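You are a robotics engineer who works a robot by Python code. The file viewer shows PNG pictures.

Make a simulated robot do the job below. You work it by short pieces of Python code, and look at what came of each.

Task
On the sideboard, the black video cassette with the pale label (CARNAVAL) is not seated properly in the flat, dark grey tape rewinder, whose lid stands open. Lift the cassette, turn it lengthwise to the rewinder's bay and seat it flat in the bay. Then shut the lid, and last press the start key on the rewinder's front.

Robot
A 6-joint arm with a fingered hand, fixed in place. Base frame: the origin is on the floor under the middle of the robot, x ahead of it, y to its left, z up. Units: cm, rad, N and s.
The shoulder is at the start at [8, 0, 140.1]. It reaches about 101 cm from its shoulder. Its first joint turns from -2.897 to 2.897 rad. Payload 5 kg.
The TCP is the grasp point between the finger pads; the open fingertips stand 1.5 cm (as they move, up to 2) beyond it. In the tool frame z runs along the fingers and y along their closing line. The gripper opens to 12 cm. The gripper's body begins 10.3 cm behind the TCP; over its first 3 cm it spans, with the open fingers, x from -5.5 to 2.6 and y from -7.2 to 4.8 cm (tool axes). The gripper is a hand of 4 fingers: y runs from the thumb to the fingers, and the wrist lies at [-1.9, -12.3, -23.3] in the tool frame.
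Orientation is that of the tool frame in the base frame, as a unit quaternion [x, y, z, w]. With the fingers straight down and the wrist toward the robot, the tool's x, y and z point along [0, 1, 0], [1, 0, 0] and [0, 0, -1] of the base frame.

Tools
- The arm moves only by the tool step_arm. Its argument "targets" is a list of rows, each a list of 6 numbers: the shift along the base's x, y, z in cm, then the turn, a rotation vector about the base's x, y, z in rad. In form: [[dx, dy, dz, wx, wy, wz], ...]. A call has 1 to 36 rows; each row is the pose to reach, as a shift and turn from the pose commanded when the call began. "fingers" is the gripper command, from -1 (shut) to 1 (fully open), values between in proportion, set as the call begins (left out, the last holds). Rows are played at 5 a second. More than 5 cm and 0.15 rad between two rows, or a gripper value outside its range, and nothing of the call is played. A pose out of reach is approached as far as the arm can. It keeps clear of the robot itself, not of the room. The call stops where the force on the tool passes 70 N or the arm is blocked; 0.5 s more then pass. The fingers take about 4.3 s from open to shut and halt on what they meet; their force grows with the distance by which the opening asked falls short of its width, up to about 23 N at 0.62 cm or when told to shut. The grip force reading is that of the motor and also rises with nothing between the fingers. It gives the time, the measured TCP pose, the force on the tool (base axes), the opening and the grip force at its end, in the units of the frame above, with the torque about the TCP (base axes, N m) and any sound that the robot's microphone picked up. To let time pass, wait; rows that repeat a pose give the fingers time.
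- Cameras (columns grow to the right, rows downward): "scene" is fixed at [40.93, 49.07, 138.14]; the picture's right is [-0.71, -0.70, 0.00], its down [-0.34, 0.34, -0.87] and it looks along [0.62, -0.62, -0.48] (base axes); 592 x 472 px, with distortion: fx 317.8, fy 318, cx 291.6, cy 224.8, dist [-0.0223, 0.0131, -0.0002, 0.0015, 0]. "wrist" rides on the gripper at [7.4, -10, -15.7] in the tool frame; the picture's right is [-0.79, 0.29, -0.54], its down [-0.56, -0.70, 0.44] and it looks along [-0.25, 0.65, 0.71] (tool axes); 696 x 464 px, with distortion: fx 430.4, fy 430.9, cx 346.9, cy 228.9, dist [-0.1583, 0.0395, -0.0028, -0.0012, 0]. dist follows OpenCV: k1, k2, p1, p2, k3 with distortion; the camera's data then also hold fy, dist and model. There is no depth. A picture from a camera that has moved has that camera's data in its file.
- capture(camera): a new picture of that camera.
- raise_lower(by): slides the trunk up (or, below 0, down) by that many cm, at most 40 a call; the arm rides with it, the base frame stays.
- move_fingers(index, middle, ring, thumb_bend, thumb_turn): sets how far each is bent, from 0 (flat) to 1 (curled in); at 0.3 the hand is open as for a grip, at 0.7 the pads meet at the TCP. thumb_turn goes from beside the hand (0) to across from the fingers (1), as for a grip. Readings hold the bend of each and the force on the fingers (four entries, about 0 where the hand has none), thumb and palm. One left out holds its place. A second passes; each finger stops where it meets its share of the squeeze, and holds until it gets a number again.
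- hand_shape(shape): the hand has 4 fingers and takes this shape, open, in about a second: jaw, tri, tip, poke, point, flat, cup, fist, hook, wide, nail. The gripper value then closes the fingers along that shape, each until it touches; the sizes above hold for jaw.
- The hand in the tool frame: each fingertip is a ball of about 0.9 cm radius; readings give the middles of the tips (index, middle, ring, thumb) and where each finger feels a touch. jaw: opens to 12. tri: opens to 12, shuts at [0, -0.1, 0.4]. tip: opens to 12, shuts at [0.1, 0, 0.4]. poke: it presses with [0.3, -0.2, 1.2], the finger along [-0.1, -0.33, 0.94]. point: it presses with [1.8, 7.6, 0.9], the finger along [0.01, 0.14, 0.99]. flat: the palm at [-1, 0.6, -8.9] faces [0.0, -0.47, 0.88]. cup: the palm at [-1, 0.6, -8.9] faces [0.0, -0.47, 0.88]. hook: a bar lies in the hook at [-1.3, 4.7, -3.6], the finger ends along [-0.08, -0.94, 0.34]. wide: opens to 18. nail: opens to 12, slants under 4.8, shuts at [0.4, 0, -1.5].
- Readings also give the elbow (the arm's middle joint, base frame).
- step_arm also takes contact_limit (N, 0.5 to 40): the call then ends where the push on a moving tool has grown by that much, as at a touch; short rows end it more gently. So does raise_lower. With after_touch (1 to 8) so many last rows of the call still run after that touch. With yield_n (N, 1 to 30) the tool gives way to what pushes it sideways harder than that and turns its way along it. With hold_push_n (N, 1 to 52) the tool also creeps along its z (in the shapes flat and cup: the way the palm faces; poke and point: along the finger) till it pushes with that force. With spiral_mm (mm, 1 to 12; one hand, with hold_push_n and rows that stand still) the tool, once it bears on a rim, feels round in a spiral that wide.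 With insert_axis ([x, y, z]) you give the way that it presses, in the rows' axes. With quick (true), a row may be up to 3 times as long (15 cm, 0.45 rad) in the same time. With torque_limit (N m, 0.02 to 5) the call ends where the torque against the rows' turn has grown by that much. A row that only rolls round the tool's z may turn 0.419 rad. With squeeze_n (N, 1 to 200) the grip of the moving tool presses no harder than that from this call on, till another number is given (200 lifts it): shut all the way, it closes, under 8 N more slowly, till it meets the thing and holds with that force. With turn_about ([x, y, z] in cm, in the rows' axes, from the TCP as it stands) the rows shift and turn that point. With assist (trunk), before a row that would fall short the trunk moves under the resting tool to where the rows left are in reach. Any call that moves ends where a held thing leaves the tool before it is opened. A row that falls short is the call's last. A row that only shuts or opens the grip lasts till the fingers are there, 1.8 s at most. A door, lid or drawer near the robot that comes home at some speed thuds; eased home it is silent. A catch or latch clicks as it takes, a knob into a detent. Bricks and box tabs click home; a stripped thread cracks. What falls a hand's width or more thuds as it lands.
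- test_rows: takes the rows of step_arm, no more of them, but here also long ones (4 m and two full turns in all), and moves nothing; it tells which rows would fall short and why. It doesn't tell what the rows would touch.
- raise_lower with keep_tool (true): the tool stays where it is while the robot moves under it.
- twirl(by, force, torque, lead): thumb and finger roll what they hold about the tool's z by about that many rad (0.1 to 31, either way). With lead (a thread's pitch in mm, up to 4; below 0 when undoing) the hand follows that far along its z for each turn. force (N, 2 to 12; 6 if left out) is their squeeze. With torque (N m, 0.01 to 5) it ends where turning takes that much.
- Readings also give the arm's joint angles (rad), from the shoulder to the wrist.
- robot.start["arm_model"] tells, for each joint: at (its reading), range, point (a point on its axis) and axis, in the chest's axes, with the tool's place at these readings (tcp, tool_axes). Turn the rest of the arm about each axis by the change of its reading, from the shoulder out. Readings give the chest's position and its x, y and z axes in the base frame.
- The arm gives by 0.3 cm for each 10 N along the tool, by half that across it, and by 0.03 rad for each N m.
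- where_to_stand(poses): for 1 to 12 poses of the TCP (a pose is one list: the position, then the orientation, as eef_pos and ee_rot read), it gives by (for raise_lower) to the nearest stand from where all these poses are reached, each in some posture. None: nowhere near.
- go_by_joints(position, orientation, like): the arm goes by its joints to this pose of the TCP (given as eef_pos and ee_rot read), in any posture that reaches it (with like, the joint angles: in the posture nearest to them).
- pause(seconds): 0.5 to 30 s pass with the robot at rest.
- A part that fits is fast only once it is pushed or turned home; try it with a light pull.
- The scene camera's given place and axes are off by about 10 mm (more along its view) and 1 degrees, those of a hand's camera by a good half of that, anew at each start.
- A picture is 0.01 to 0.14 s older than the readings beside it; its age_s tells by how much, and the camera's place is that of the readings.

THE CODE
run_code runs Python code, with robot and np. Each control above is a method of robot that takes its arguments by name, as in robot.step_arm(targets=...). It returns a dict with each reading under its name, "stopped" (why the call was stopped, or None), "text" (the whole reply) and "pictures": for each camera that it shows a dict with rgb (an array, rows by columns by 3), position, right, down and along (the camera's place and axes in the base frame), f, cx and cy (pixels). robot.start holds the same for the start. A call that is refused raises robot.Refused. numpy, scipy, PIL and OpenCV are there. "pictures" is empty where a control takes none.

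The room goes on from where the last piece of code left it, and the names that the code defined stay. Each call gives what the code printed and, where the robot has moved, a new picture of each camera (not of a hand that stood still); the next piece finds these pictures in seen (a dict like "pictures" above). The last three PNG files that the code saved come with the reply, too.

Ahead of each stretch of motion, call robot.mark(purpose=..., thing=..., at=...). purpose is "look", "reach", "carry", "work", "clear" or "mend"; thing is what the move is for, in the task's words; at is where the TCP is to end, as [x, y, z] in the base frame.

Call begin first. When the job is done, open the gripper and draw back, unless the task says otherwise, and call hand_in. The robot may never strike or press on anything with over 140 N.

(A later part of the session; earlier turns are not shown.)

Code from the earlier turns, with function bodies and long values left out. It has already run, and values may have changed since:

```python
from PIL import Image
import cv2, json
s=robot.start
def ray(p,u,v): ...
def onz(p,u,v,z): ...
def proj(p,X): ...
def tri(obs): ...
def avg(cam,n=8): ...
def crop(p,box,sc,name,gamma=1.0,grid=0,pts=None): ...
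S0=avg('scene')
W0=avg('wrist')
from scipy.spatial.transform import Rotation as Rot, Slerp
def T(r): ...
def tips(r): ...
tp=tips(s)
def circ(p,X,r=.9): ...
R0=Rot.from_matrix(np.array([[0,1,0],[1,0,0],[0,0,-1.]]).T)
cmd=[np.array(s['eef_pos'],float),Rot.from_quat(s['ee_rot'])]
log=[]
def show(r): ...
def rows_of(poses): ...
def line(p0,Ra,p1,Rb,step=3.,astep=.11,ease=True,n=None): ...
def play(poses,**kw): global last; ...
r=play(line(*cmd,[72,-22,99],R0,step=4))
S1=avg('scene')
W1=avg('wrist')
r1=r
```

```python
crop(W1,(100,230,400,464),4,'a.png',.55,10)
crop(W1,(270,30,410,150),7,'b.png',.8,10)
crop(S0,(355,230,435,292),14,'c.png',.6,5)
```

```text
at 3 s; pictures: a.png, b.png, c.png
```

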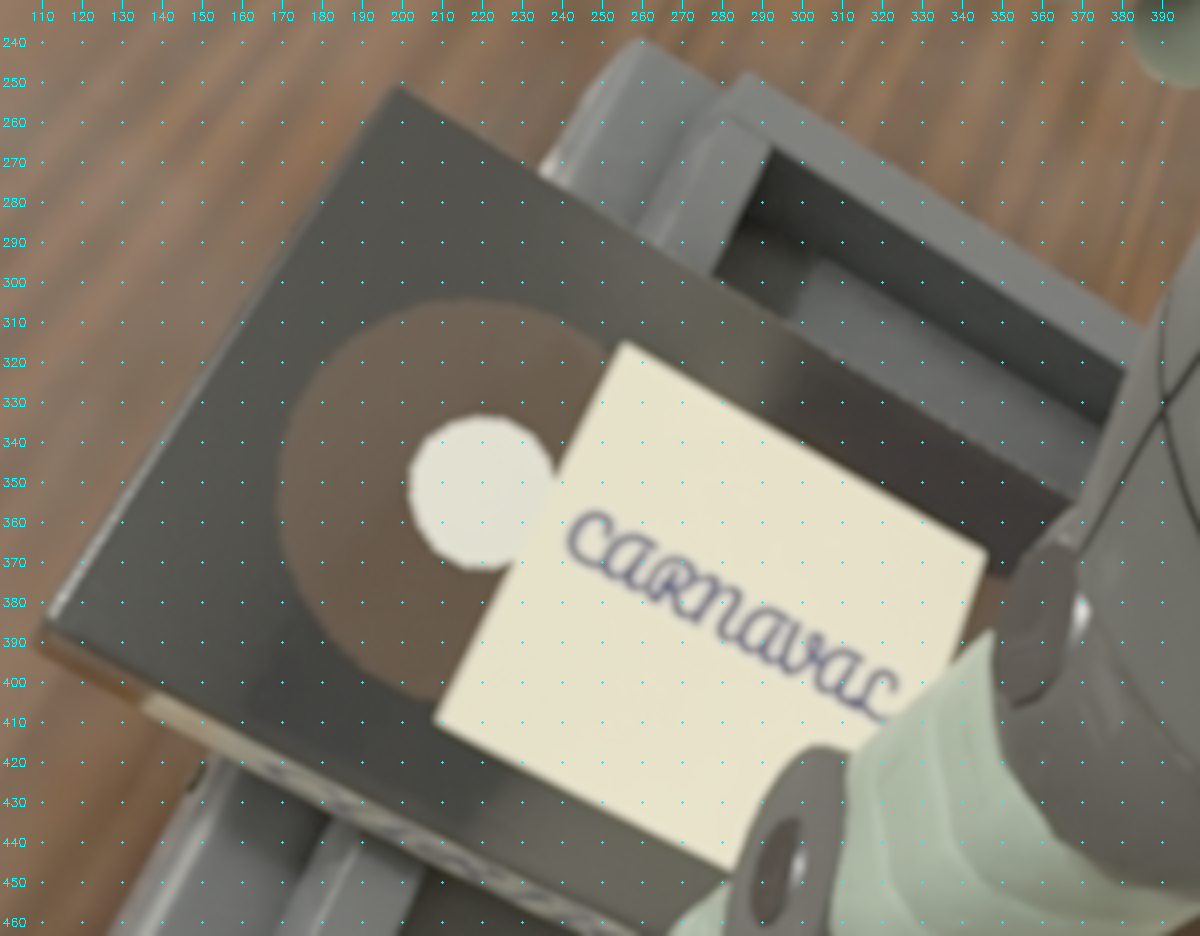

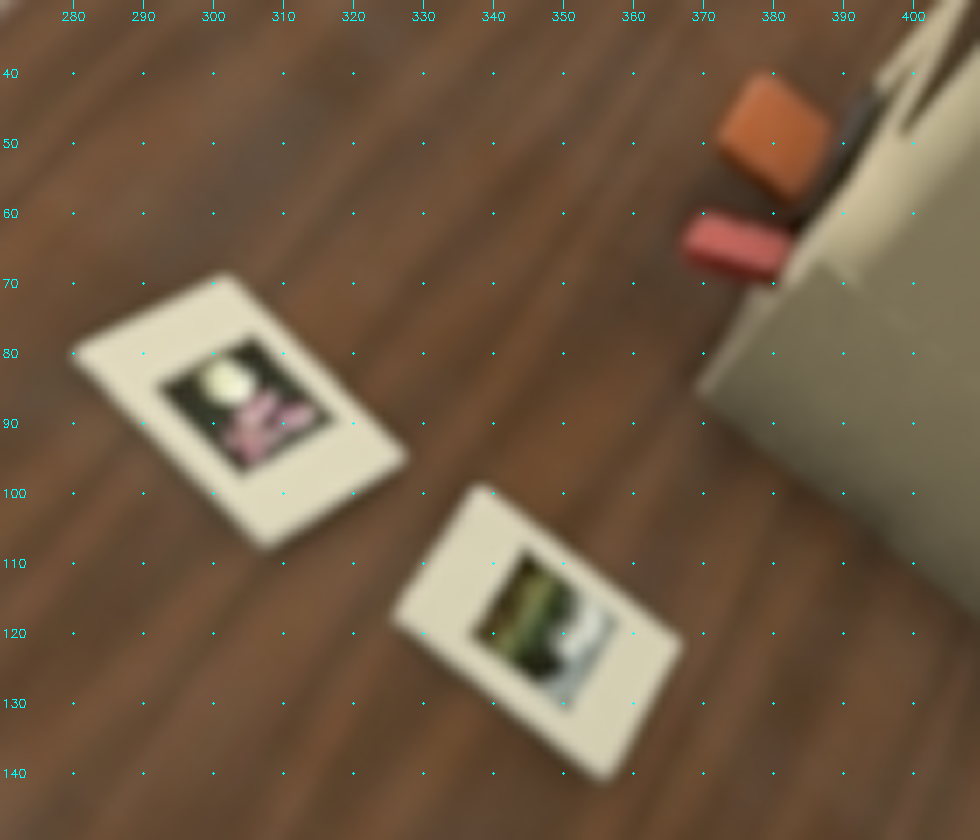

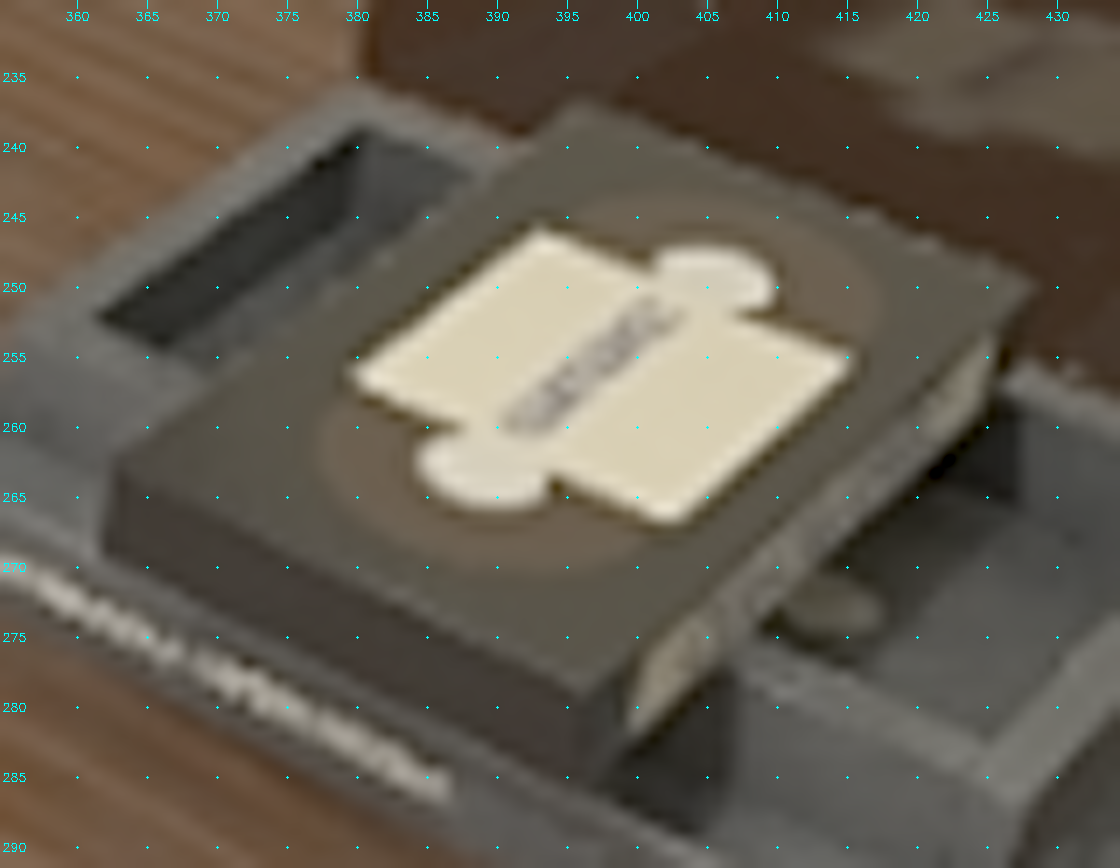

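```python
from scipy.optimize import least_squares
def fix(p,c):
    M=np.stack([p['right'],p['down'],p['along']],1); U,_,Vt=np.linalg.svd(M); M=U@Vt
    q=dict(p); q['position']=np.array(p['position'])+M@c[:3]; M2=M@Rot.from_rotvec(c[3:]).as_matrix()
    q['right'],q['down'],q['along']=M2.T; return q
views={'S':(S0,0),'W0':(W0,1),'W1':(W1,1)}
obs={
's1':{'S':(276.2,242),'W0':(342.7,239),'W1':(304.5,87.3)},
's2':{'S':(290.8,234.8),'W0':(374,260.3),'W1':(347.3,119.5)},
's1a':{'S':(266,241),'W0':(340,220.5),'W1':(301.8,68.2)},
's1c':{'S':(286.5,243.3),'W0':(346.3,258),'W1':(307.3,108.3)},
'k1':{'S':(259.3,315.8),'W0':(239.5,270)},
'k2':{'S':(273.3,326.7),'W0':(223.3,298.3)},
'lidL':{'S':(389.3,189.7),'W0':(517.5,424)},
'labFL':{'S':(379.3,256.3),'W1':(255.2,314.3)},
'labBL':{'S':(393.2,245.6),'W1':(346.5,367.5)},
'labFR':{'S':(402.3,267.2),'W1':(207.6,409.7)},
'hubF':{'S':(389.2,262.8),'W1':(220.2,352.5)},
'casFL':{'S':(362.6,262.6),'W1':(198.7,250.7)},
'casFR':{'S':(396.7,279.2),'W1':(110.3,385)},
'inFL':{'S':(361.2,252.2),'W1':(292.8,266)},
'rimFL':{'S':(354.8,253.6),'W1':(286.3,246.8)},
}
t0,t1=tips(s),tips(r1)
known=[('S',t0[0],(336.9,158.7),1),('S',t0[3],(404.2,175.8),1.5),('S',t0[2],(349.2,152.5),1),('S',t1[0],(375.8,217.8),1),('S',t1[3],(425.9,235.6),1),
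       ('W0',t0[0],(366.1,213.4),1.5),('W0',t0[1],(397.2,235.8),1.5)]
def BA(extra=None):
    names=list(obs)
    X0=[tri([(views[v][0],*uv) for v,uv in obs[n].items()])[0] for n in names]
    def res(x):
        cs=x[:12].reshape(2,6);P=dict(zip(names,x[12:].reshape(-1,3)))
        V={k:fix(p,cs[i]) for k,(p,i) in views.items()}
        e=[cs[0,:3]/[.7,.7,1.2],cs[0,3:]/.012,cs[1,:3]/[.4,.4,.7],cs[1,3:]/.007]
        for n in names:
            for v,uv in obs[n].items(): e.append((proj(V[v],P[n])[0]-uv)/(.4 if v[0]=='S' else .9))
        for v,X,uv,sg in known: e.append((proj(V[v],X)[0]-uv)/sg)
        if extra: e.append(extra(P,V))
        return np.concatenate(e)
    o=least_squares(res,np.concatenate([np.zeros(12),np.ravel(X0)]))
    sd=np.sqrt(np.diag(np.linalg.inv(o.jac.T@o.jac)))
    cs=o.x[:12].reshape(2,6);P=dict(zip(names,o.x[12:].reshape(-1,3)))
    print('cost',o.cost,len(o.fun),cs.round(3))
    for i,n in enumerate(names): print(n,P[n].round(2),sd[12+3*i:15+3*i].round(2))
    V={k:fix(p,cs[i]) for k,(p,i) in views.items()}
    for v,X,uv,sg in known: print(v,(proj(V[v],X)[0]-uv).round(1),end=' ')
    print()
    return cs,P,V
def ex(P,V): return np.array([(P['labFL'][2]-P['labBL'][2])/.1,(P['labFL'][2]-P['labFR'][2])/.1,(P['casFL'][2]-P['casFR'][2])/.1,(P['s1'][2]-P['s2'][2])/.1,(P['inFL'][2]-P['rimFL'][2])/.1])
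cs,P,V=BA(ex)
zc=P['casFL'][2]; zr=P['inFL'][2]
c=[onz(V['S'],*q,zc) for q in [(362.6,262.6),(395.8,236.5),(428.3,249.7),(396.7,279.2)]]
print(np.round(c,2).tolist(),[round(np.linalg.norm(c[i]-c[(i+1)%4]),2) for i in range(4)],np.mean(c,0))
for n,q in dict(rimFL=(354.8,253.6),rimBL=(379.5,235.2),rimBR=(448,264.2),rimFR=(426.5,286.9),inFL=(361.2,252.2),inBL=(380.3,238.5),inBR=(441.5,265.3),inFR=(424.5,282.3)).items():
    print(n,onz(V['S'],*q,zr).round(2))
for q in [(198.7,250.7),(234,273),(297,311),(367,356),(110.3,385),(200,437)]: print(onz(V['W1'],*q,zc).round(2))
for q in [(292.8,266),(277.5,298),(206,447),(381,323)]: print(onz(V['W1'],*q,zr).round(2))
```

```text
cost 10.581687640449205 99 [[-0.735 -0.466  0.598  0.003  0.01  -0.007]
 [ 0.243 -0.172  0.626  0.005 -0.004  0.002]]
s1 [110.23 -13.72  80.4 ] [0.39 0.23 0.28]
s2 [110.24 -20.78  80.4 ] [0.39 0.24 0.28]
s1a [113.51 -11.9   80.26] [0.42 0.25 0.31]
s1c [107.1  -15.61  80.38] [0.38 0.22 0.3 ]
k1 [109.51  -4.02  53.38] [0.67 0.39 0.75]
k2 [101.85  -3.98  53.6 ] [0.59 0.36 0.71]
lidL [ 83.37 -35.88 101.38] [0.37 0.66 0.43]
labFL [ 75.26 -20.14  88.5 ] [0.2  0.13 0.24]
labBL [ 75.31 -27.81  88.52] [0.2  0.16 0.25]
labFR [ 68.37 -20.15  88.47] [0.18 0.13 0.24]
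hubF [ 71.73 -19.24  88.59] [0.19 0.13 0.26]
casFL [ 77.16 -14.74  88.21] [0.2  0.13 0.22]
casFR [ 67.04 -14.75  88.22] [0.19 0.13 0.22]
inFL [ 82.   -21.68  85.84] [0.23 0.14 0.24]
rimFL [ 83.26 -20.4   85.76] [0.24 0.14 0.24]
S [-0.5  0.2] S [-1.9 -1.2] S [ 0.2 -0. ] S [-0.2  0.9] S [1.  0.3] W0 [ 0.8 -0.1] W0 [-0.1 -0.1] 
[[77.11, -14.71, 88.21], [77.6, -33.71, 88.21], [67.27, -33.66, 88.21], [67.06, -14.76, 88.21]] [np.float64(19.01), np.float64(10.33), np.float64(18.9), np.float64(10.05)] [ 72.25940554 -24.20836333  88.21372008]
rimFL [ 82.95 -19.94  85.84]
rimBL [ 83.44 -34.58  85.84]
rimBR [ 61.28 -34.29  85.84]
rimFR [ 61.32 -20.36  85.84]
inFL [ 82.04 -21.92  85.84]
inBL [ 82.17 -32.94  85.84]
inBR [ 62.38 -32.44  85.84]
inFR [ 62.49 -21.77  85.84]
[ 77.18 -14.74  88.21]
[ 77.2  -17.56  88.21]
[ 77.31 -22.8   88.21]
[ 77.15 -29.3   88.21]
[ 67.04 -14.75  88.21]
[ 66.85 -20.52  88.21]
[ 82.02 -21.64  85.84]
[ 78.73 -21.66  85.84]
[ 66.89 -21.65  85.84]
[ 82.02 -31.    85.84]
at 3 s; pictures: none, as the robot has not moved
```

```python
def onax(p,u,v,ax,val):
    o,d=ray(p,u,v); return o+d*(val-o[ax])/d[ax]
for q in [(304,293),(376,336)]: print('floor edge',onax(V['W1'],*q,0,82.02).round(2))
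print('floor edge S',onax(V['S'],379.5,243.5,0,82.05).round(2),onax(V['S'],366,254.5,0,82.05).round(2))
print('cas bottom',onax(V['S'],361.8,268.8,1,-14.74).round(2),onax(V['S'],396,285.8,1,-14.74).round(2))
print('rimbot',onax(V['S'],426,293.5,1,-20.4).round(2))
for n,q in dict(botFL=(346,268),botFR=(424.7,309.3)).items(): print(n,onz(V['S'],*q,80.2).round(2))
for n,q in dict(deckFL=(346.5,261.3),deckFR=(426.3,302),deckBR=(450.5,274.5)).items(): print(n,onz(V['S'],*q,83.2).round(2))
for y in (-18.5,-18,-17.5): print('key',onax(V['S'],412,300.2,1,y).round(2),onax(V['S'],398.7,292,1,y).round(2))
print('lid',onax(V['S'],389.3,189.7,0,83.3).round(2),onax(V['S'],465.3,213.5,0,61.2).round(2),onax(V['S'],380,234,0,83.3).round(2))
```

```text
floor edge [ 82.02 -24.21  83.29]
floor edge [ 82.02 -32.12  83.62]
floor edge S [ 82.05 -32.73  84.1 ] [ 82.05 -25.03  83.52]
cas bottom [ 77.1  -14.74  86.13] [ 66.87 -14.74  86.23]
rimbot [ 61.02 -20.4   83.82]
botFL [ 84.73 -18.91  80.2 ]
botFR [ 59.86 -18.86  80.2 ]
deckFL [ 84.39 -18.23  83.2 ]
deckFR [ 59.78 -18.13  83.2 ]
deckBR [ 59.8  -33.95  83.2 ]
key [ 63.38 -18.5   81.25] [ 67.26 -18.5   81.66]
key [ 63.22 -18.    81.68] [ 67.08 -18.    82.08]
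key [ 63.06 -17.5   82.1 ] [ 66.89 -17.5   82.5 ]
lid [ 83.3  -35.72 101.45] [ 61.2  -35.8  101.36] [ 83.3  -34.5   86.38]
at 3 s; pictures: none, as the robot has not moved
```

```python
def plane_view(p,r,xt,name,yr=(-16,14),zr=(-22,4),sc=30,gamma=.6):
    pos,R=T(r)
    ys=np.arange(yr[0],yr[1],1/sc);zs=np.arange(zr[0],zr[1],1/sc)
    Y,Z=np.meshgrid(ys,zs);X=pos+R.apply(np.stack([np.full(Y.size,xt),Y.ravel(),Z.ravel()],1))
    uv=proj(p,X).reshape(*Y.shape,2).astype(np.float32)
    a=cv2.remap(np.asarray(p['rgb'],np.float32),uv[...,0],uv[...,1],cv2.INTER_CUBIC)
    a=(255*(np.clip(a,0,255)/255)**gamma).astype(np.uint8).copy()
    for y in range(yr[0],yr[1]):
        for z in range(zr[0],zr[1]): cv2.circle(a,((y-yr[0])*sc,(z-zr[0])*sc),1,(0,255,255),-1)
        if y%2==0: cv2.putText(a,str(y),((y-yr[0])*sc-6,14),0,.4,(0,0,255),1)
    for z in range(zr[0],zr[1],2): cv2.putText(a,str(z),(2,(z-zr[0])*sc+4),0,.4,(0,0,255),1)
    for t in r['fingertips']: cv2.circle(a,(int((t[1]-yr[0])*sc),int((t[2]-zr[0])*sc)),int(.9*sc),(0,255,0),1)
    Image.fromarray(a).save(name)
plane_view(V['S'],s,-1.4,'a.png')
plane_view(V['S'],s,0.85,'b.png')
```

```text
at 3 s; pictures: a.png, b.png
```

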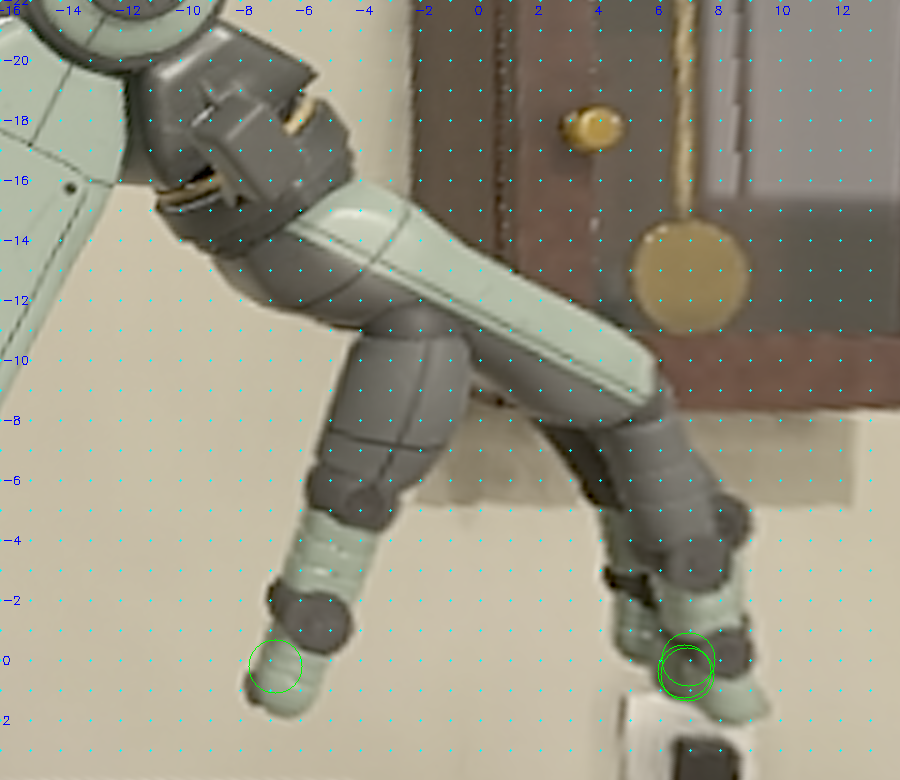

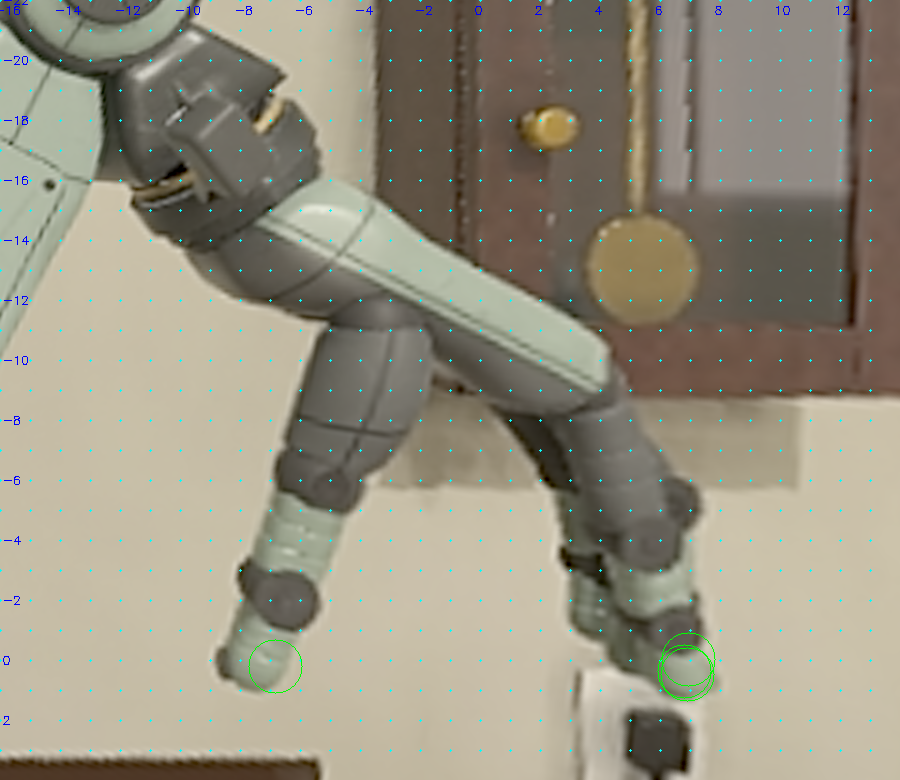

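```python
crop(W1,(400,320,620,464),5,'a.png',.55,10)
def yz(obsl):
    A=[];b=[]
    for p,u,v in obsl:
        o,d=ray(p,u,v);n=np.array([d[2],-d[1]]);n/=np.linalg.norm(n);A.append(n);b.append(n@o[1:])
    x=np.linalg.lstsq(np.array(A),np.array(b),rcond=None)[0];return x.round(2),(np.array(A)@x-b).round(2)
print(yz([(V['S'],389.3,189.7),(V['S'],465.3,213.5),(V['W1'],577,355),(V['W1'],578,460),(V['W0'],517.5,424)]))
crop(S0,(430,205,475,290),12,'b.png',.55,5)
```

```text
(array([-35.97, 101.31]), array([-0.03,  0.03, -0.04,  0.03,  0.  ]))
at 3 s; pictures: a.png, b.png
```

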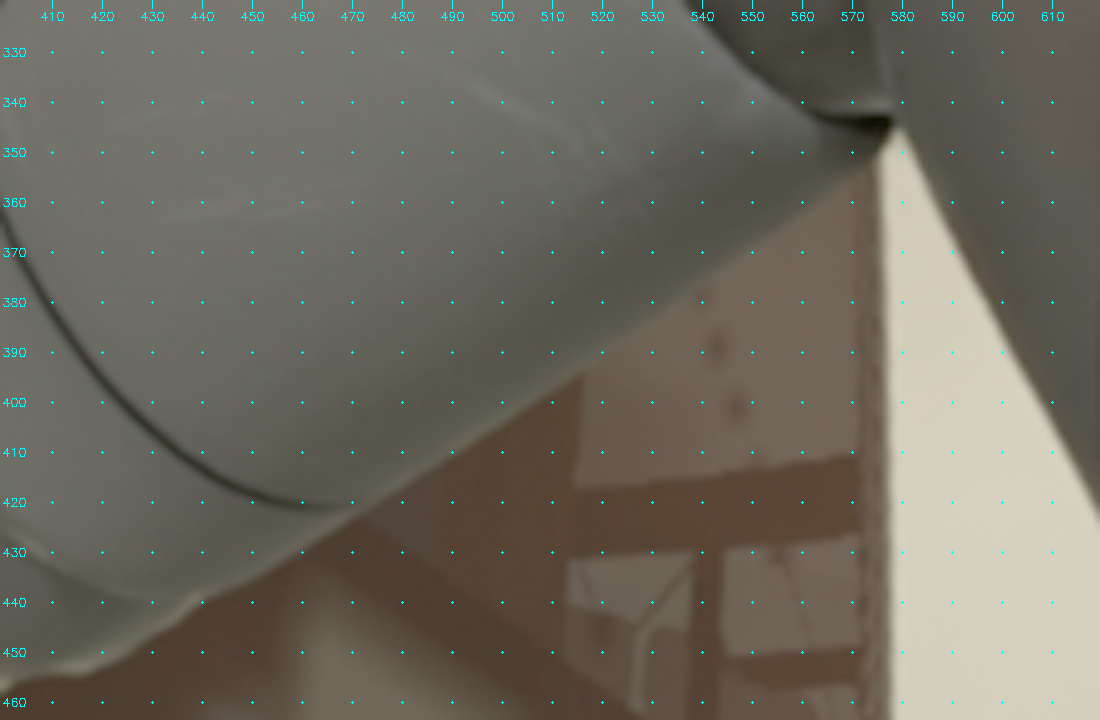

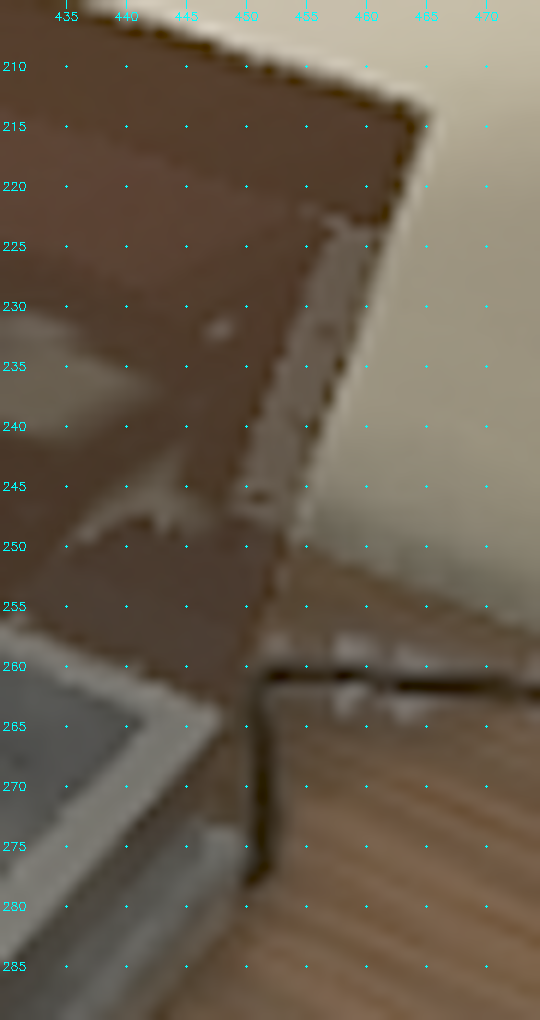

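```python
robot.mark(purpose='reach',thing='black video cassette (CARNAVAL)',at=[72.15,-24.2,88.0])
r=robot.hand_shape(shape='tip');print(r['fingertips'],r['bend'],r['finger_gap'])
ft=np.array(r['fingertips']);mid=(ft[0]+ft[3])/2
if ft[1:3,2].max()<-1.3 and ft[0,1]-ft[3,1]>13.3:
    g=np.array([72.1-mid[1],-24.1-mid[0],88.05]);print(g)
    r2=play(line(*cmd,g,R0,step=2.2))
    S2=avg('scene');W2=avg('wrist')
    crop(W2,(0,0,696,464),2,'a.png',.6,20)
    crop(S2,(340,200,475,320),8,'b.png',.6,10,[circ(V['S'],x) for x in tips(r2)])
```

```text
[[0.02, 6.27, 0.48], [-1.23, -0.41, -4.93], [-3.37, -0.79, -6.3], [0.01, -7.01, 0.22]] [0.32, 0.9, 0.94, 0.3, 0.97] 11.6
at 4 s; pictures: scene, wrist
```

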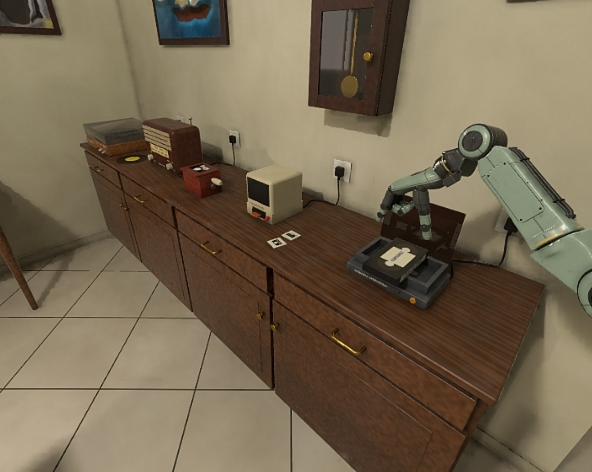

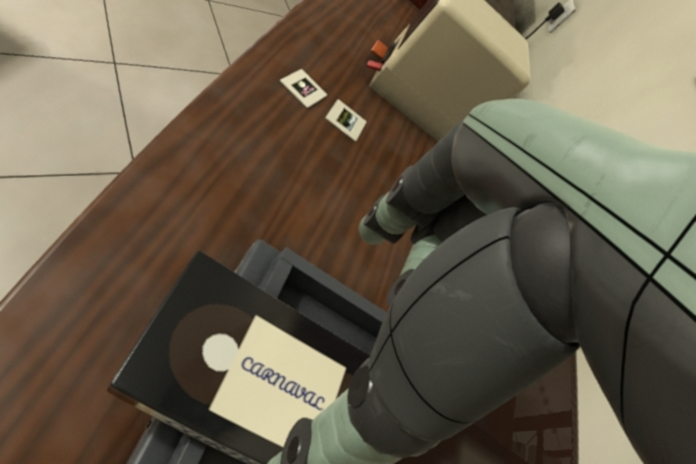

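```python
r2=play(line(*cmd,[72.4,-24.1,90.5],R0,step=2.5),fingers=1)
S2=avg('scene');W2=avg('wrist')
V['W2']=fix(W2,cs[1])
def rect(cx,cy,hx,hy,z,n=8):
    c=np.array([[cx-hx,cy-hy,z],[cx+hx,cy-hy,z],[cx+hx,cy+hy,z],[cx-hx,cy+hy,z],[cx-hx,cy-hy,z]])
    return np.concatenate([np.linspace(c[i],c[i+1],n) for i in range(4)])
cas=rect(72.1,-24.07,5.15,9.35,88.25)
crop(W2,(80,130,480,464),3,'a.png',.6,10,[proj(V['W2'],cas),circ(V['W2'],tips(r2)[0])])
crop(S2,(340,200,475,320),8,'b.png',.6,10,[circ(V['S'],x) for x in tips(r2)[[0,3]]]+[proj(V['S'],cas)])
```

```text
time_s: 5.1
eef_pos: [72.41, -24.18, 90.47]
ee_rot: [0.707, 0.707, 0.001, -0.001]
force: [-0.8, -0.2, -0.3]
ft_torque: [0.0, -0.03, 0.01]
finger_gap: 11.6
gripper_force: 0.0
shape: tip
bend: [0.32, 0.93, 0.95, 0.3, 0.97]
finger forces: [0.0, 0.0, 0.1, 0.0, 0.0, 0.0]
fingertips: [[0.02, 6.27, 0.48], [-1.14, -0.42, -5.47], [-3.36, -0.76, -6.45], [0.01, -7.01, 0.22]]
joint angles: [0.464, 0.552, 0.0, 1.319, 0.286, -1.286, -0.461]
elbow: [29.91, -11.11, 107.32]
joints allow a turn about the tool's z of: [2.094, -1.047]
trunk travel left (down, up): [-68.0, 16.0]
chest position: [0.12, -0.12, 140.03]
chest axes: [[1.0, 0.0, -0.0002], [0.0, 1.0, 0.0001], [0.0002, -0.0001, 1.0]]
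at 5 s; pictures: scene, wrist, a.png, b.png
```

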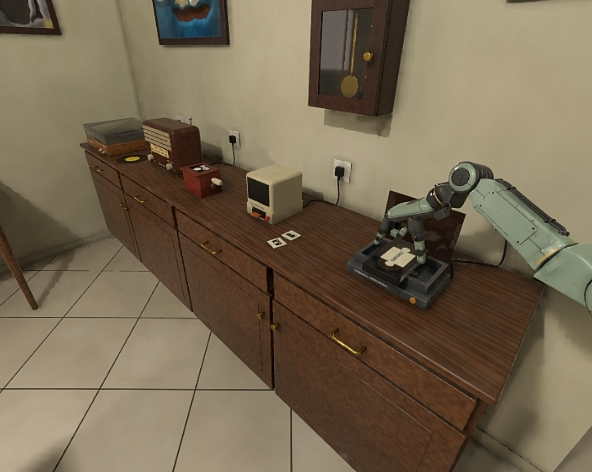

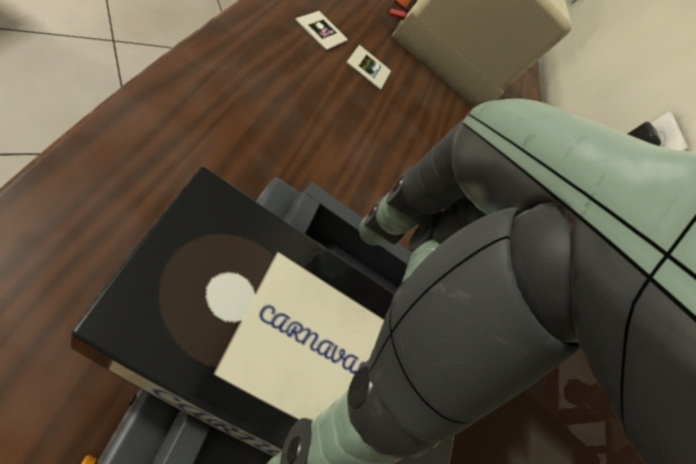

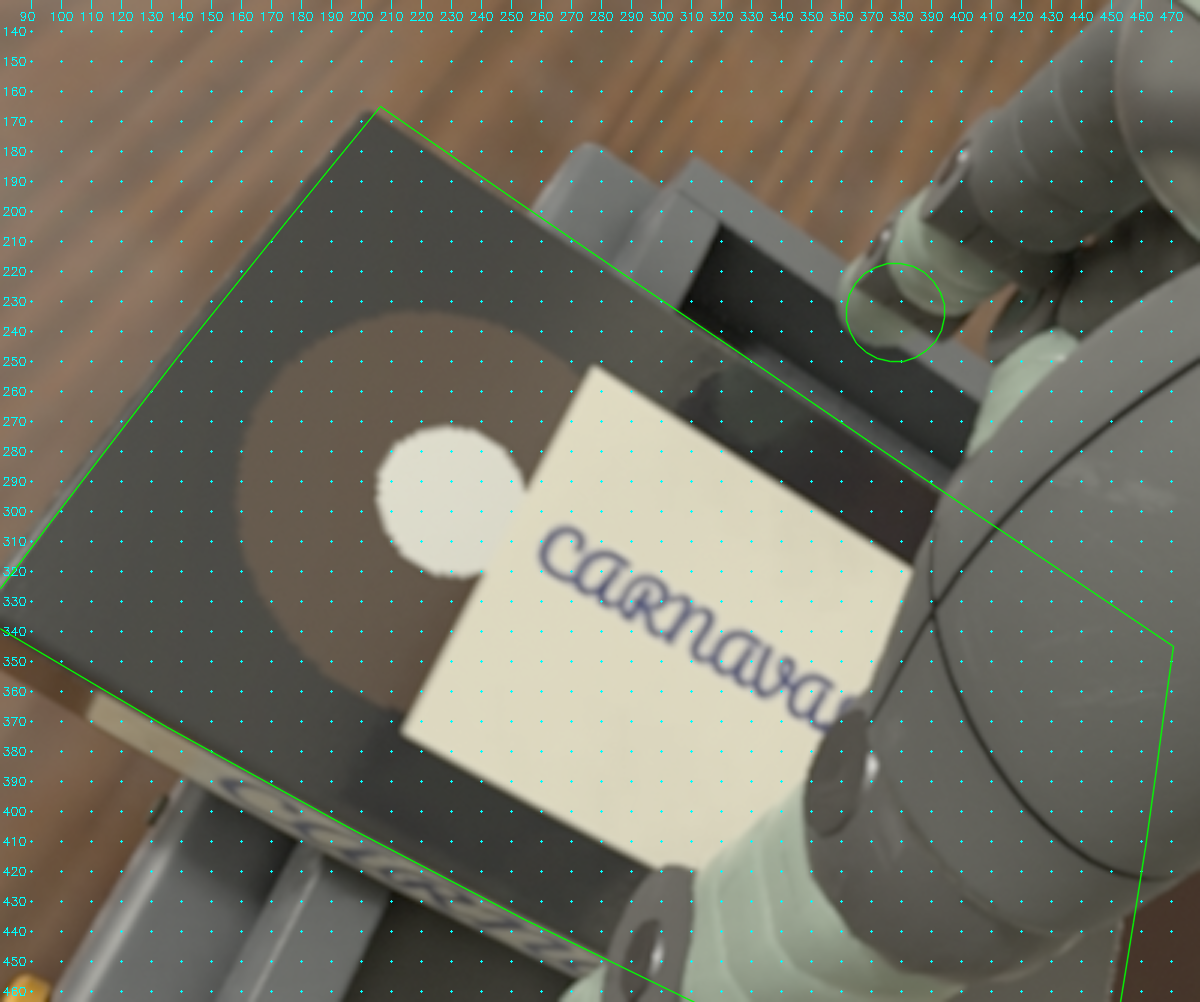

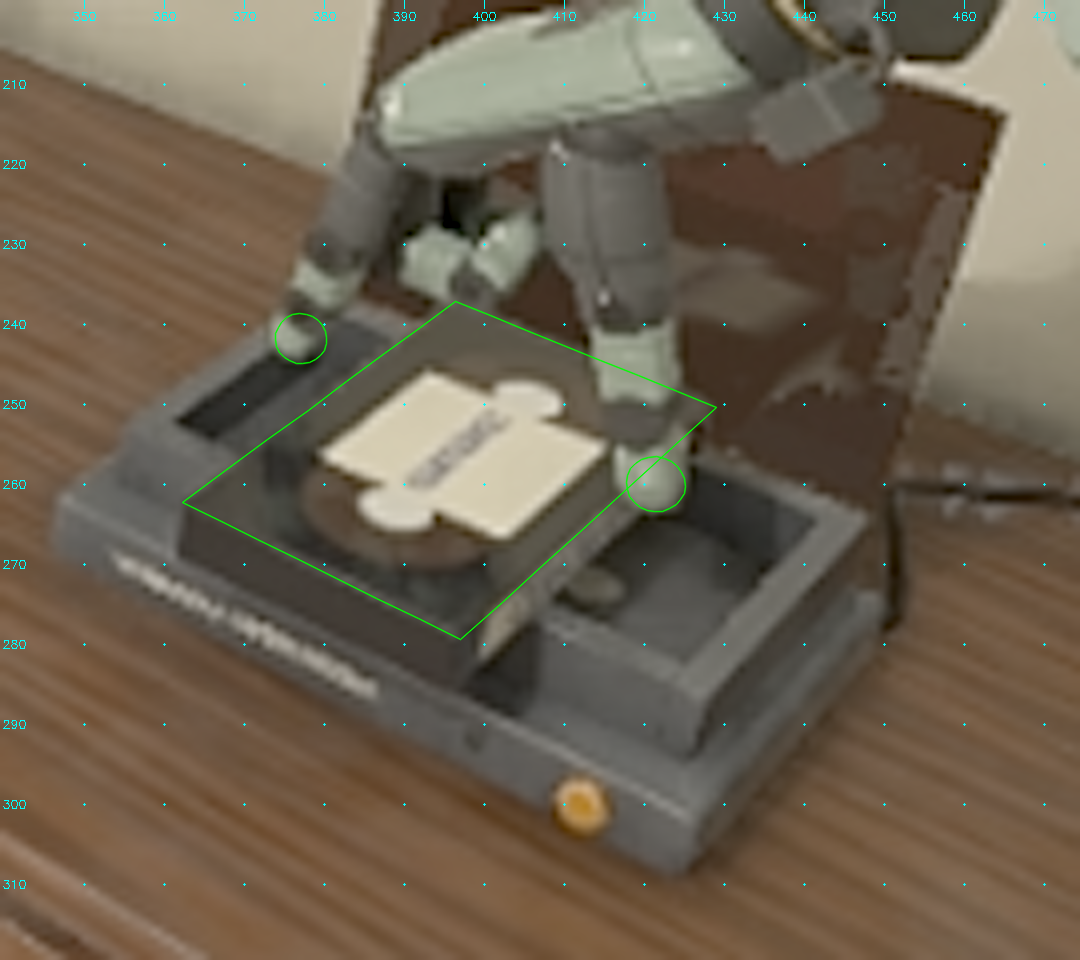

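```python
views['W2']=(W2,1)
def cen(p,u,v,w=40,th=150):
    g=np.asarray(p['rgb'],float).mean(2);m=(g>th).astype(np.uint8)
    cn,_=cv2.findContours(m,cv2.RETR_EXTERNAL,cv2.CHAIN_APPROX_NONE)
    for c in cn:
        if cv2.pointPolygonTest(c,(u,v),False)>0:
            return cv2.approxPolyDP(c,3,True)[:,0]
print(cen(W2,322,30),cen(W2,369,66))
for n,uv in dict(labFL=(277.2,251),labBL=(384.3,319),labFR=(213,373.8),hubF=(230.5,296.7),casFL=(202.5,166),inFL=(319.8,203.7),rimFL=(311.5,181.5)).items(): obs[n]['W2']=uv
t2=tips(r2)
known+= [('S',t2[0],(376.6,241.3),1),('S',t2[3],(421,259.6),1)]
known[5]=('W0',t0[0],(366.1,213.4),3);known[6]=('W0',t0[1],(397.2,235.8),3)
cs,P,V=BA(ex)
zc=P['casFL'][2]
for q in [(202.5,166),(306,233),(393,296),(71,333),(200,410)]: print(onz(V['W2'],*q,zc).round(2))
crop(W2,(50,300,250,464),5,'a.png',.5,10)
```

```text
[[297  18]
 [326  48]
 [346  39]
 [318  11]] [[358  46]
 [348  62]
 [380  87]
 [389  70]]
cost 65.83144313305068 117 [[-0.507 -0.367 -0.48   0.002  0.003 -0.005]
 [ 0.499  0.014  0.202  0.014 -0.016  0.007]]
s1 [110.38 -13.08  80.4 ] [0.33 0.23 0.29]
s2 [110.37 -20.16  80.39] [0.34 0.23 0.29]
s1a [113.64 -11.2   80.31] [0.37 0.24 0.32]
s1c [107.22 -14.99  80.37] [0.34 0.22 0.3 ]
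k1 [109.14  -2.78  53.93] [0.57 0.34 0.72]
k2 [101.51  -2.8   54.08] [0.5  0.32 0.69]
lidL [ 83.02 -34.91 101.68] [0.34 0.59 0.4 ]
labFL [ 75.23 -19.98  88.25] [0.17 0.16 0.2 ]
labBL [ 75.27 -27.27  88.31] [0.18 0.18 0.21]
labFR [ 68.21 -20.05  88.21] [0.16 0.17 0.21]
hubF [ 71.65 -19.09  88.3 ] [0.16 0.16 0.23]
casFL [ 77.15 -14.42  88.09] [0.17 0.16 0.2 ]
casFR [ 66.84 -14.53  88.06] [0.16 0.17 0.2 ]
inFL [ 82.04 -21.39  85.7 ] [0.2  0.16 0.22]
rimFL [ 83.34 -20.15  85.62] [0.21 0.16 0.22]
S [-0.4  0.6] S [-3.1 -1.2] S [0.2 0.4] S [0.1 0.4] S [ 0.7 -0.5] W0 [0.8 0.4] W0 [-0.2 -0.1] S [ 1.  -0.3] S [ 0.4 -0.7] 
[ 77.18 -14.39  88.09]
[ 77.38 -20.92  88.09]
[ 77.11 -27.2   88.09]
[ 66.78 -14.49  88.09]
[ 66.68 -20.28  88.09]
at 5 s; pictures: a.png
```

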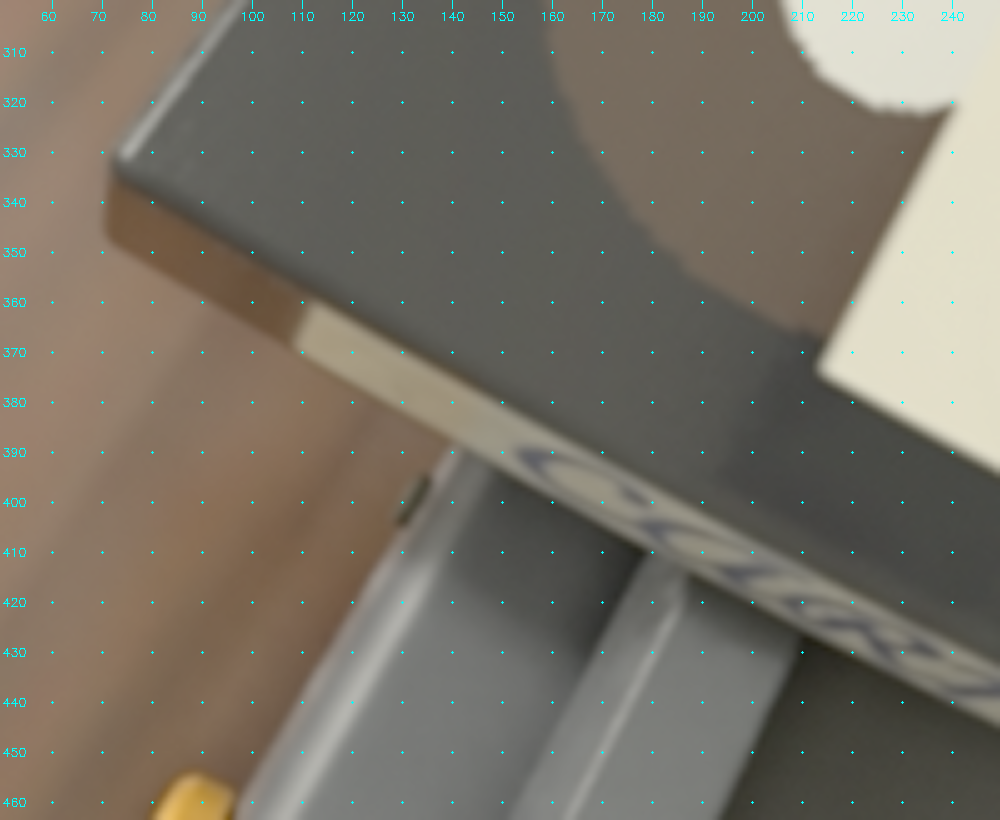

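```python
del obs['labBL']['W2']
obs['casFR']['W2']=(71.5,333.3)
obs['s1']['W2']=(321.6,29.0);obs['s2']['W2']=(368.6,65.8)
def BA(extra=None,quiet=False):
    names=list(obs);wv=[k for k in views if views[k][1]==1];n0=12+6*len(wv)
    X0=[tri([(views[v][0],*uv) for v,uv in obs[n].items()])[0] for n in names]
    def unpack(x):
        cs=x[:12].reshape(2,6);dv=dict(zip(wv,x[12:n0].reshape(-1,6)));P=dict(zip(names,x[n0:].reshape(-1,3)))
        return cs,dv,P,{k:fix(p,cs[i]+dv.get(k,0)) for k,(p,i) in views.items()}
    def res(x):
        cs,dv,P,V=unpack(x)
        e=[cs[0,:3]/[.7,.7,1.2],cs[0,3:]/.012,cs[1,:3]/[.4,.4,.7],cs[1,3:]/.007]
        for d in dv.values(): e.append(d/[.04,.04,.04,.0015,.0015,.0015])
        for n in names:
            for v,uv in obs[n].items(): e.append((proj(V[v],P[n])[0]-uv)/(.4 if v[0]=='S' else .8))
        for v,X,uv,sg in known: e.append((proj(V[v],X)[0]-uv)/sg)
        if extra: e.append(extra(P,V))
        return np.concatenate(e)
    o=least_squares(res,np.concatenate([np.zeros(n0),np.ravel(X0)]))
    sd=np.sqrt(np.diag(np.linalg.inv(o.jac.T@o.jac)))
    cs,dv,P,V=unpack(o.x)
    print('cost',o.cost,len(o.fun),cs.round(3))
    for i,n in enumerate(names): print(n,P[n].round(2),sd[n0+3*i:n0+3+3*i].round(2))
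    return cs,P,V
cs,P,V=BA(ex)
zc=P['casFL'][2]
for q in [(202.5,166),(306,233),(393,296),(71.5,333.3),(200,408)]: print(onz(V['W2'],*q,zc).round(2))
c=[onz(V['S'],*q,zc) for q in [(362.6,262.6),(395.8,236.5),(428.3,249.7),(396.7,279.2)]]
print(np.round(c,2).tolist(),np.mean(c,0))
```

```text
cost 14.151064818622409 139 [[-0.79  -0.55   0.381  0.001  0.01  -0.007]
 [ 0.287 -0.173  0.468  0.005 -0.008  0.004]]
s1 [110.01 -13.5   80.41] [0.35 0.25 0.3 ]
s2 [110.   -20.49  80.43] [0.36 0.26 0.3 ]
s1a [113.33 -11.68  80.26] [0.4  0.27 0.35]
s1c [106.92 -15.4   80.37] [0.37 0.26 0.33]
k1 [109.18  -3.67  53.57] [0.59 0.37 0.74]
k2 [101.53  -3.64  53.79] [0.52 0.35 0.71]
lidL [ 83.19 -35.63 101.42] [0.35 0.62 0.41]
labFL [ 75.12 -20.01  88.46] [0.17 0.18 0.22]
labBL [ 75.19 -27.7   88.48] [0.18 0.22 0.23]
labFR [ 68.24 -20.03  88.44] [0.16 0.18 0.22]
hubF [ 71.59 -19.11  88.54] [0.17 0.18 0.24]
casFL [ 77.05 -14.58  88.23] [0.18 0.18 0.21]
casFR [ 66.9  -14.61  88.23] [0.16 0.18 0.21]
inFL [ 81.85 -21.48  85.87] [0.2  0.19 0.23]
rimFL [ 83.14 -20.27  85.78] [0.21 0.19 0.23]
[ 77.05 -14.58  88.23]
[ 77.27 -20.97  88.23]
[ 77.01 -27.16  88.23]
[ 66.9  -14.61  88.23]
[ 66.85 -20.23  88.23]
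[[76.97, -14.53, 88.23], [77.43, -33.5, 88.23], [67.11, -33.47, 88.23], [66.92, -14.6, 88.23]] [ 72.1071495  -24.02570283  88.23313472]
at 5 s; pictures: none, as the robot has not moved
```

```python
Rg=Rot.from_rotvec([0,-.02,0])*R0
g=np.array([72.22,-23.9,87.97])
robot.mark(purpose='reach',thing='black video cassette (CARNAVAL)',at=g.tolist())
r=play(line(*cmd,g,Rg,n=4),contact_limit=6)
if not r['stopped']:
    r3=play([(g,Rg)],fingers=-1,squeeze_n=16)
    W3=avg('wrist');S3=avg('scene')
    crop(S3,(340,200,475,320),8,'b.png',.6,10)
```

```text
time_s: 6.7
eef_pos: [72.02, -24.0, 87.92]
ee_rot: [0.707, 0.707, 0.006, 0.01]
force: [-0.9, 0.0, -0.4]
ft_torque: [-0.05, 0.03, 0.04]
finger_gap: 11.6
gripper_force: 0.0
shape: tip
bend: [0.32, 0.93, 0.95, 0.3, 0.97]
finger forces: [0.1, 0.1, 0.1, 0.0, 0.0, 0.0]
fingertips: [[0.02, 6.27, 0.48], [-1.14, -0.42, -5.47], [-3.36, -0.76, -6.45], [0.01, -7.01, 0.22]]
joint angles: [0.466, 0.518, 0.0, 1.293, 0.297, -1.211, -0.485]
elbow: [29.1, -10.52, 106.65]
joints allow a turn about the tool's z of: [2.094, -1.047]
trunk travel left (down, up): [-68.0, 16.0]
chest position: [0.11, -0.12, 140.03]
chest axes: [[1.0, 0.0, 0.0], [0.0, 1.0, 0.0], [0.0, 0.0, 1.0]]
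time_s: 7.8
eef_pos: [72.15, -24.12, 87.94]
ee_rot: [0.708, 0.706, 0.005, 0.009]
force: [-0.2, -0.4, 0.0]
mean force: [-0.26, 0.19, 0.53]
ft_torque: [0.0, 0.02, -0.09]
finger_gap: 11.13
gripper_force: 16.2
shape: tip
bend: [0.36, 0.96, 0.98, 0.32, 0.98]
finger forces: [13.7, 0.1, 0.1, 0.0, 13.8, 0.1]
fingertips: [[0.06, 5.66, 0.74], [-1.24, -0.52, -6.26], [-3.23, -0.79, -7.05], [0.0, -6.2, 0.4]]
touch: [[0.25, 4.91, -0.34], -, -, [0.06, -5.51, -0.46]]
joint angles: [0.466, 0.518, 0.0, 1.293, 0.297, -1.215, -0.483]
elbow: [29.1, -10.52, 106.65]
joints allow a turn about the tool's z of: [2.094, -1.047]
trunk travel left (down, up): [-68.0, 16.0]
chest position: [0.1, -0.13, 140.03]
chest axes: [[1.0, 0.0, 0.0], [0.0, 1.0, 0.0001], [0.0, -0.0001, 1.0]]
at 8 s; pictures: scene, wrist, b.png
```

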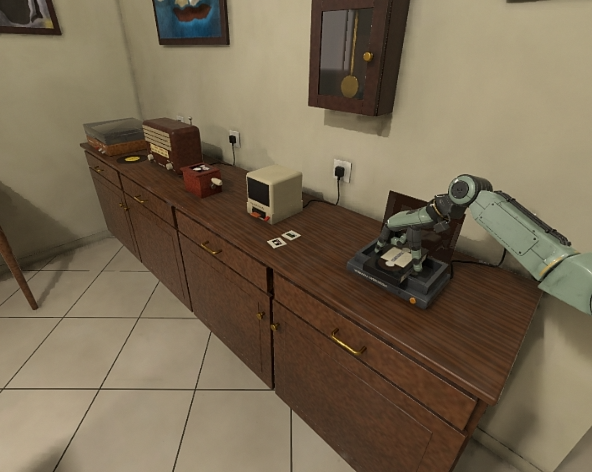

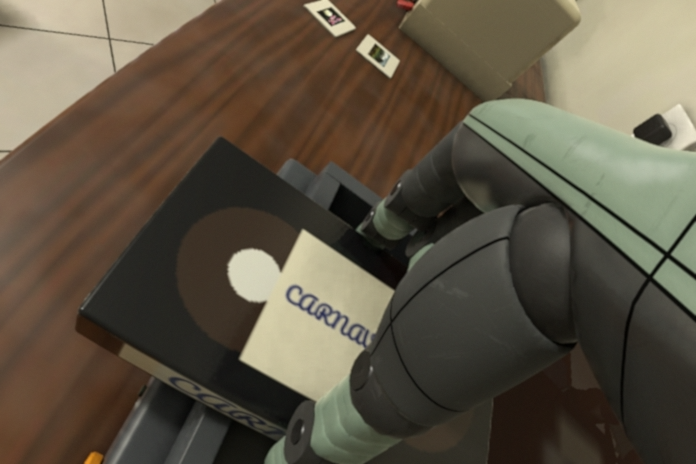

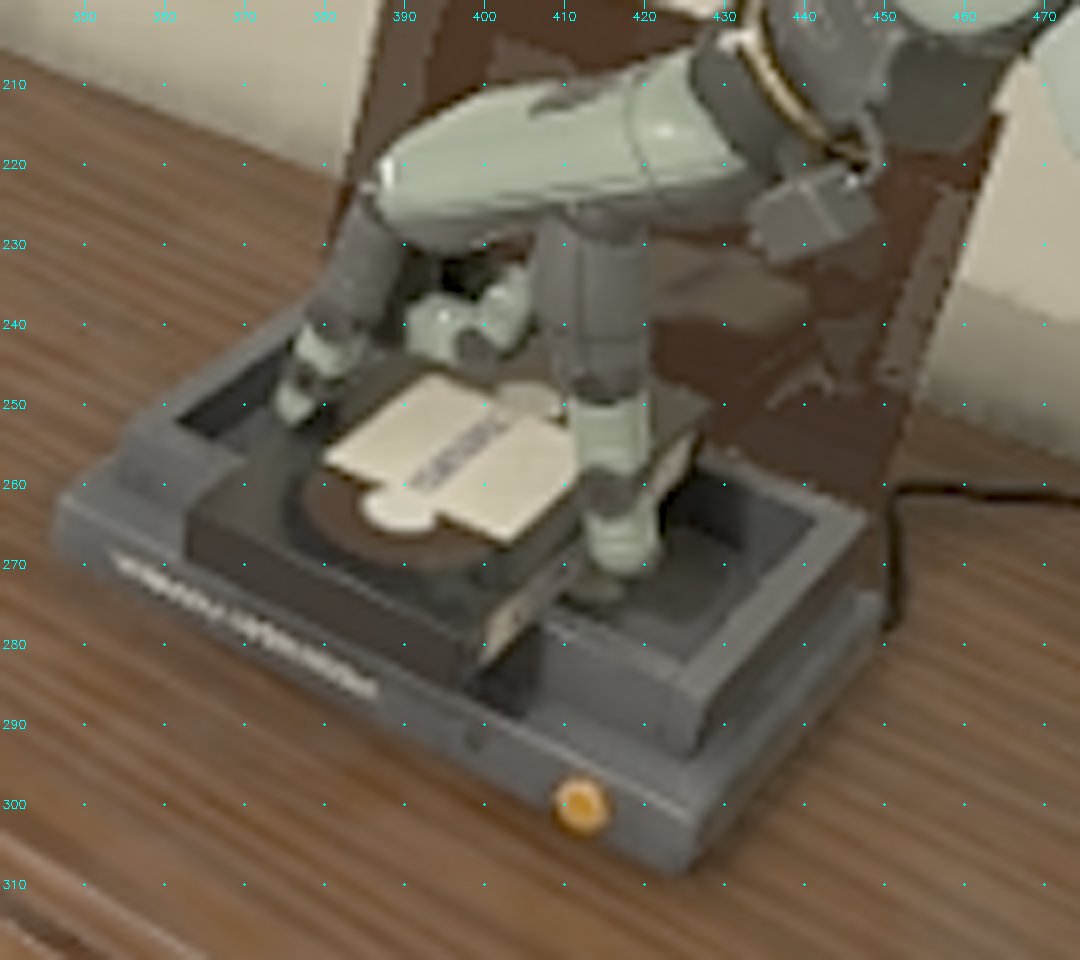

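```python
robot.mark(purpose='carry',thing='black video cassette (CARNAVAL)',at=[72.1,-27.2,87.2])
r4=play([(g+[0,.05,.5],Rg),(g+[0,.3,1.3],Rg),(g+[0,.8,2.2],Rg),(g+[0,1.2,2.9],Rg),(g+[0,1.4,3.2],Rg)])
W4=avg('wrist');S4=avg('scene')
crop(S4,(340,200,475,320),8,'b.png',.6,10)
crop(W3,(50,110,510,464),2,'a.png',.6,20)
crop(W4,(50,110,510,464),2,'c.png',.6,20)
```

```text
time_s: 9.2
eef_pos: [72.04, -22.45, 91.18]
ee_rot: [0.707, 0.707, 0.006, 0.01]
force: [0.3, 0.0, -1.9]
ft_torque: [-0.02, -0.02, 0.0]
finger_gap: 10.91
gripper_force: 16.3
shape: tip
bend: [0.36, 1.0, 1.0, 0.33, 0.98]
finger forces: [13.9, 0.0, 0.0, 0.0, 13.8, 0.0]
fingertips: [[0.01, 5.59, 0.6], [-1.3, -0.2, -6.94], [-3.25, -0.54, -7.81], [0.0, -6.2, 0.4]]
touch: [[0.08, 4.89, -0.3], -, -, [0.08, -5.33, -0.52]]
joint angles: [0.442, 0.515, 0.0, 1.396, 0.274, -1.299, -0.433]
elbow: [29.13, -10.01, 106.62]
joints allow a turn about the tool's z of: [2.094, -1.222]
trunk travel left (down, up): [-68.0, 16.0]
chest position: [0.13, -0.13, 140.03]
chest axes: [[1.0, 0.0, -0.0003], [0.0, 1.0, 0.0001], [0.0003, -0.0001, 1.0]]
at 9 s; pictures: scene, wrist, b.png, a.png, c.png
```

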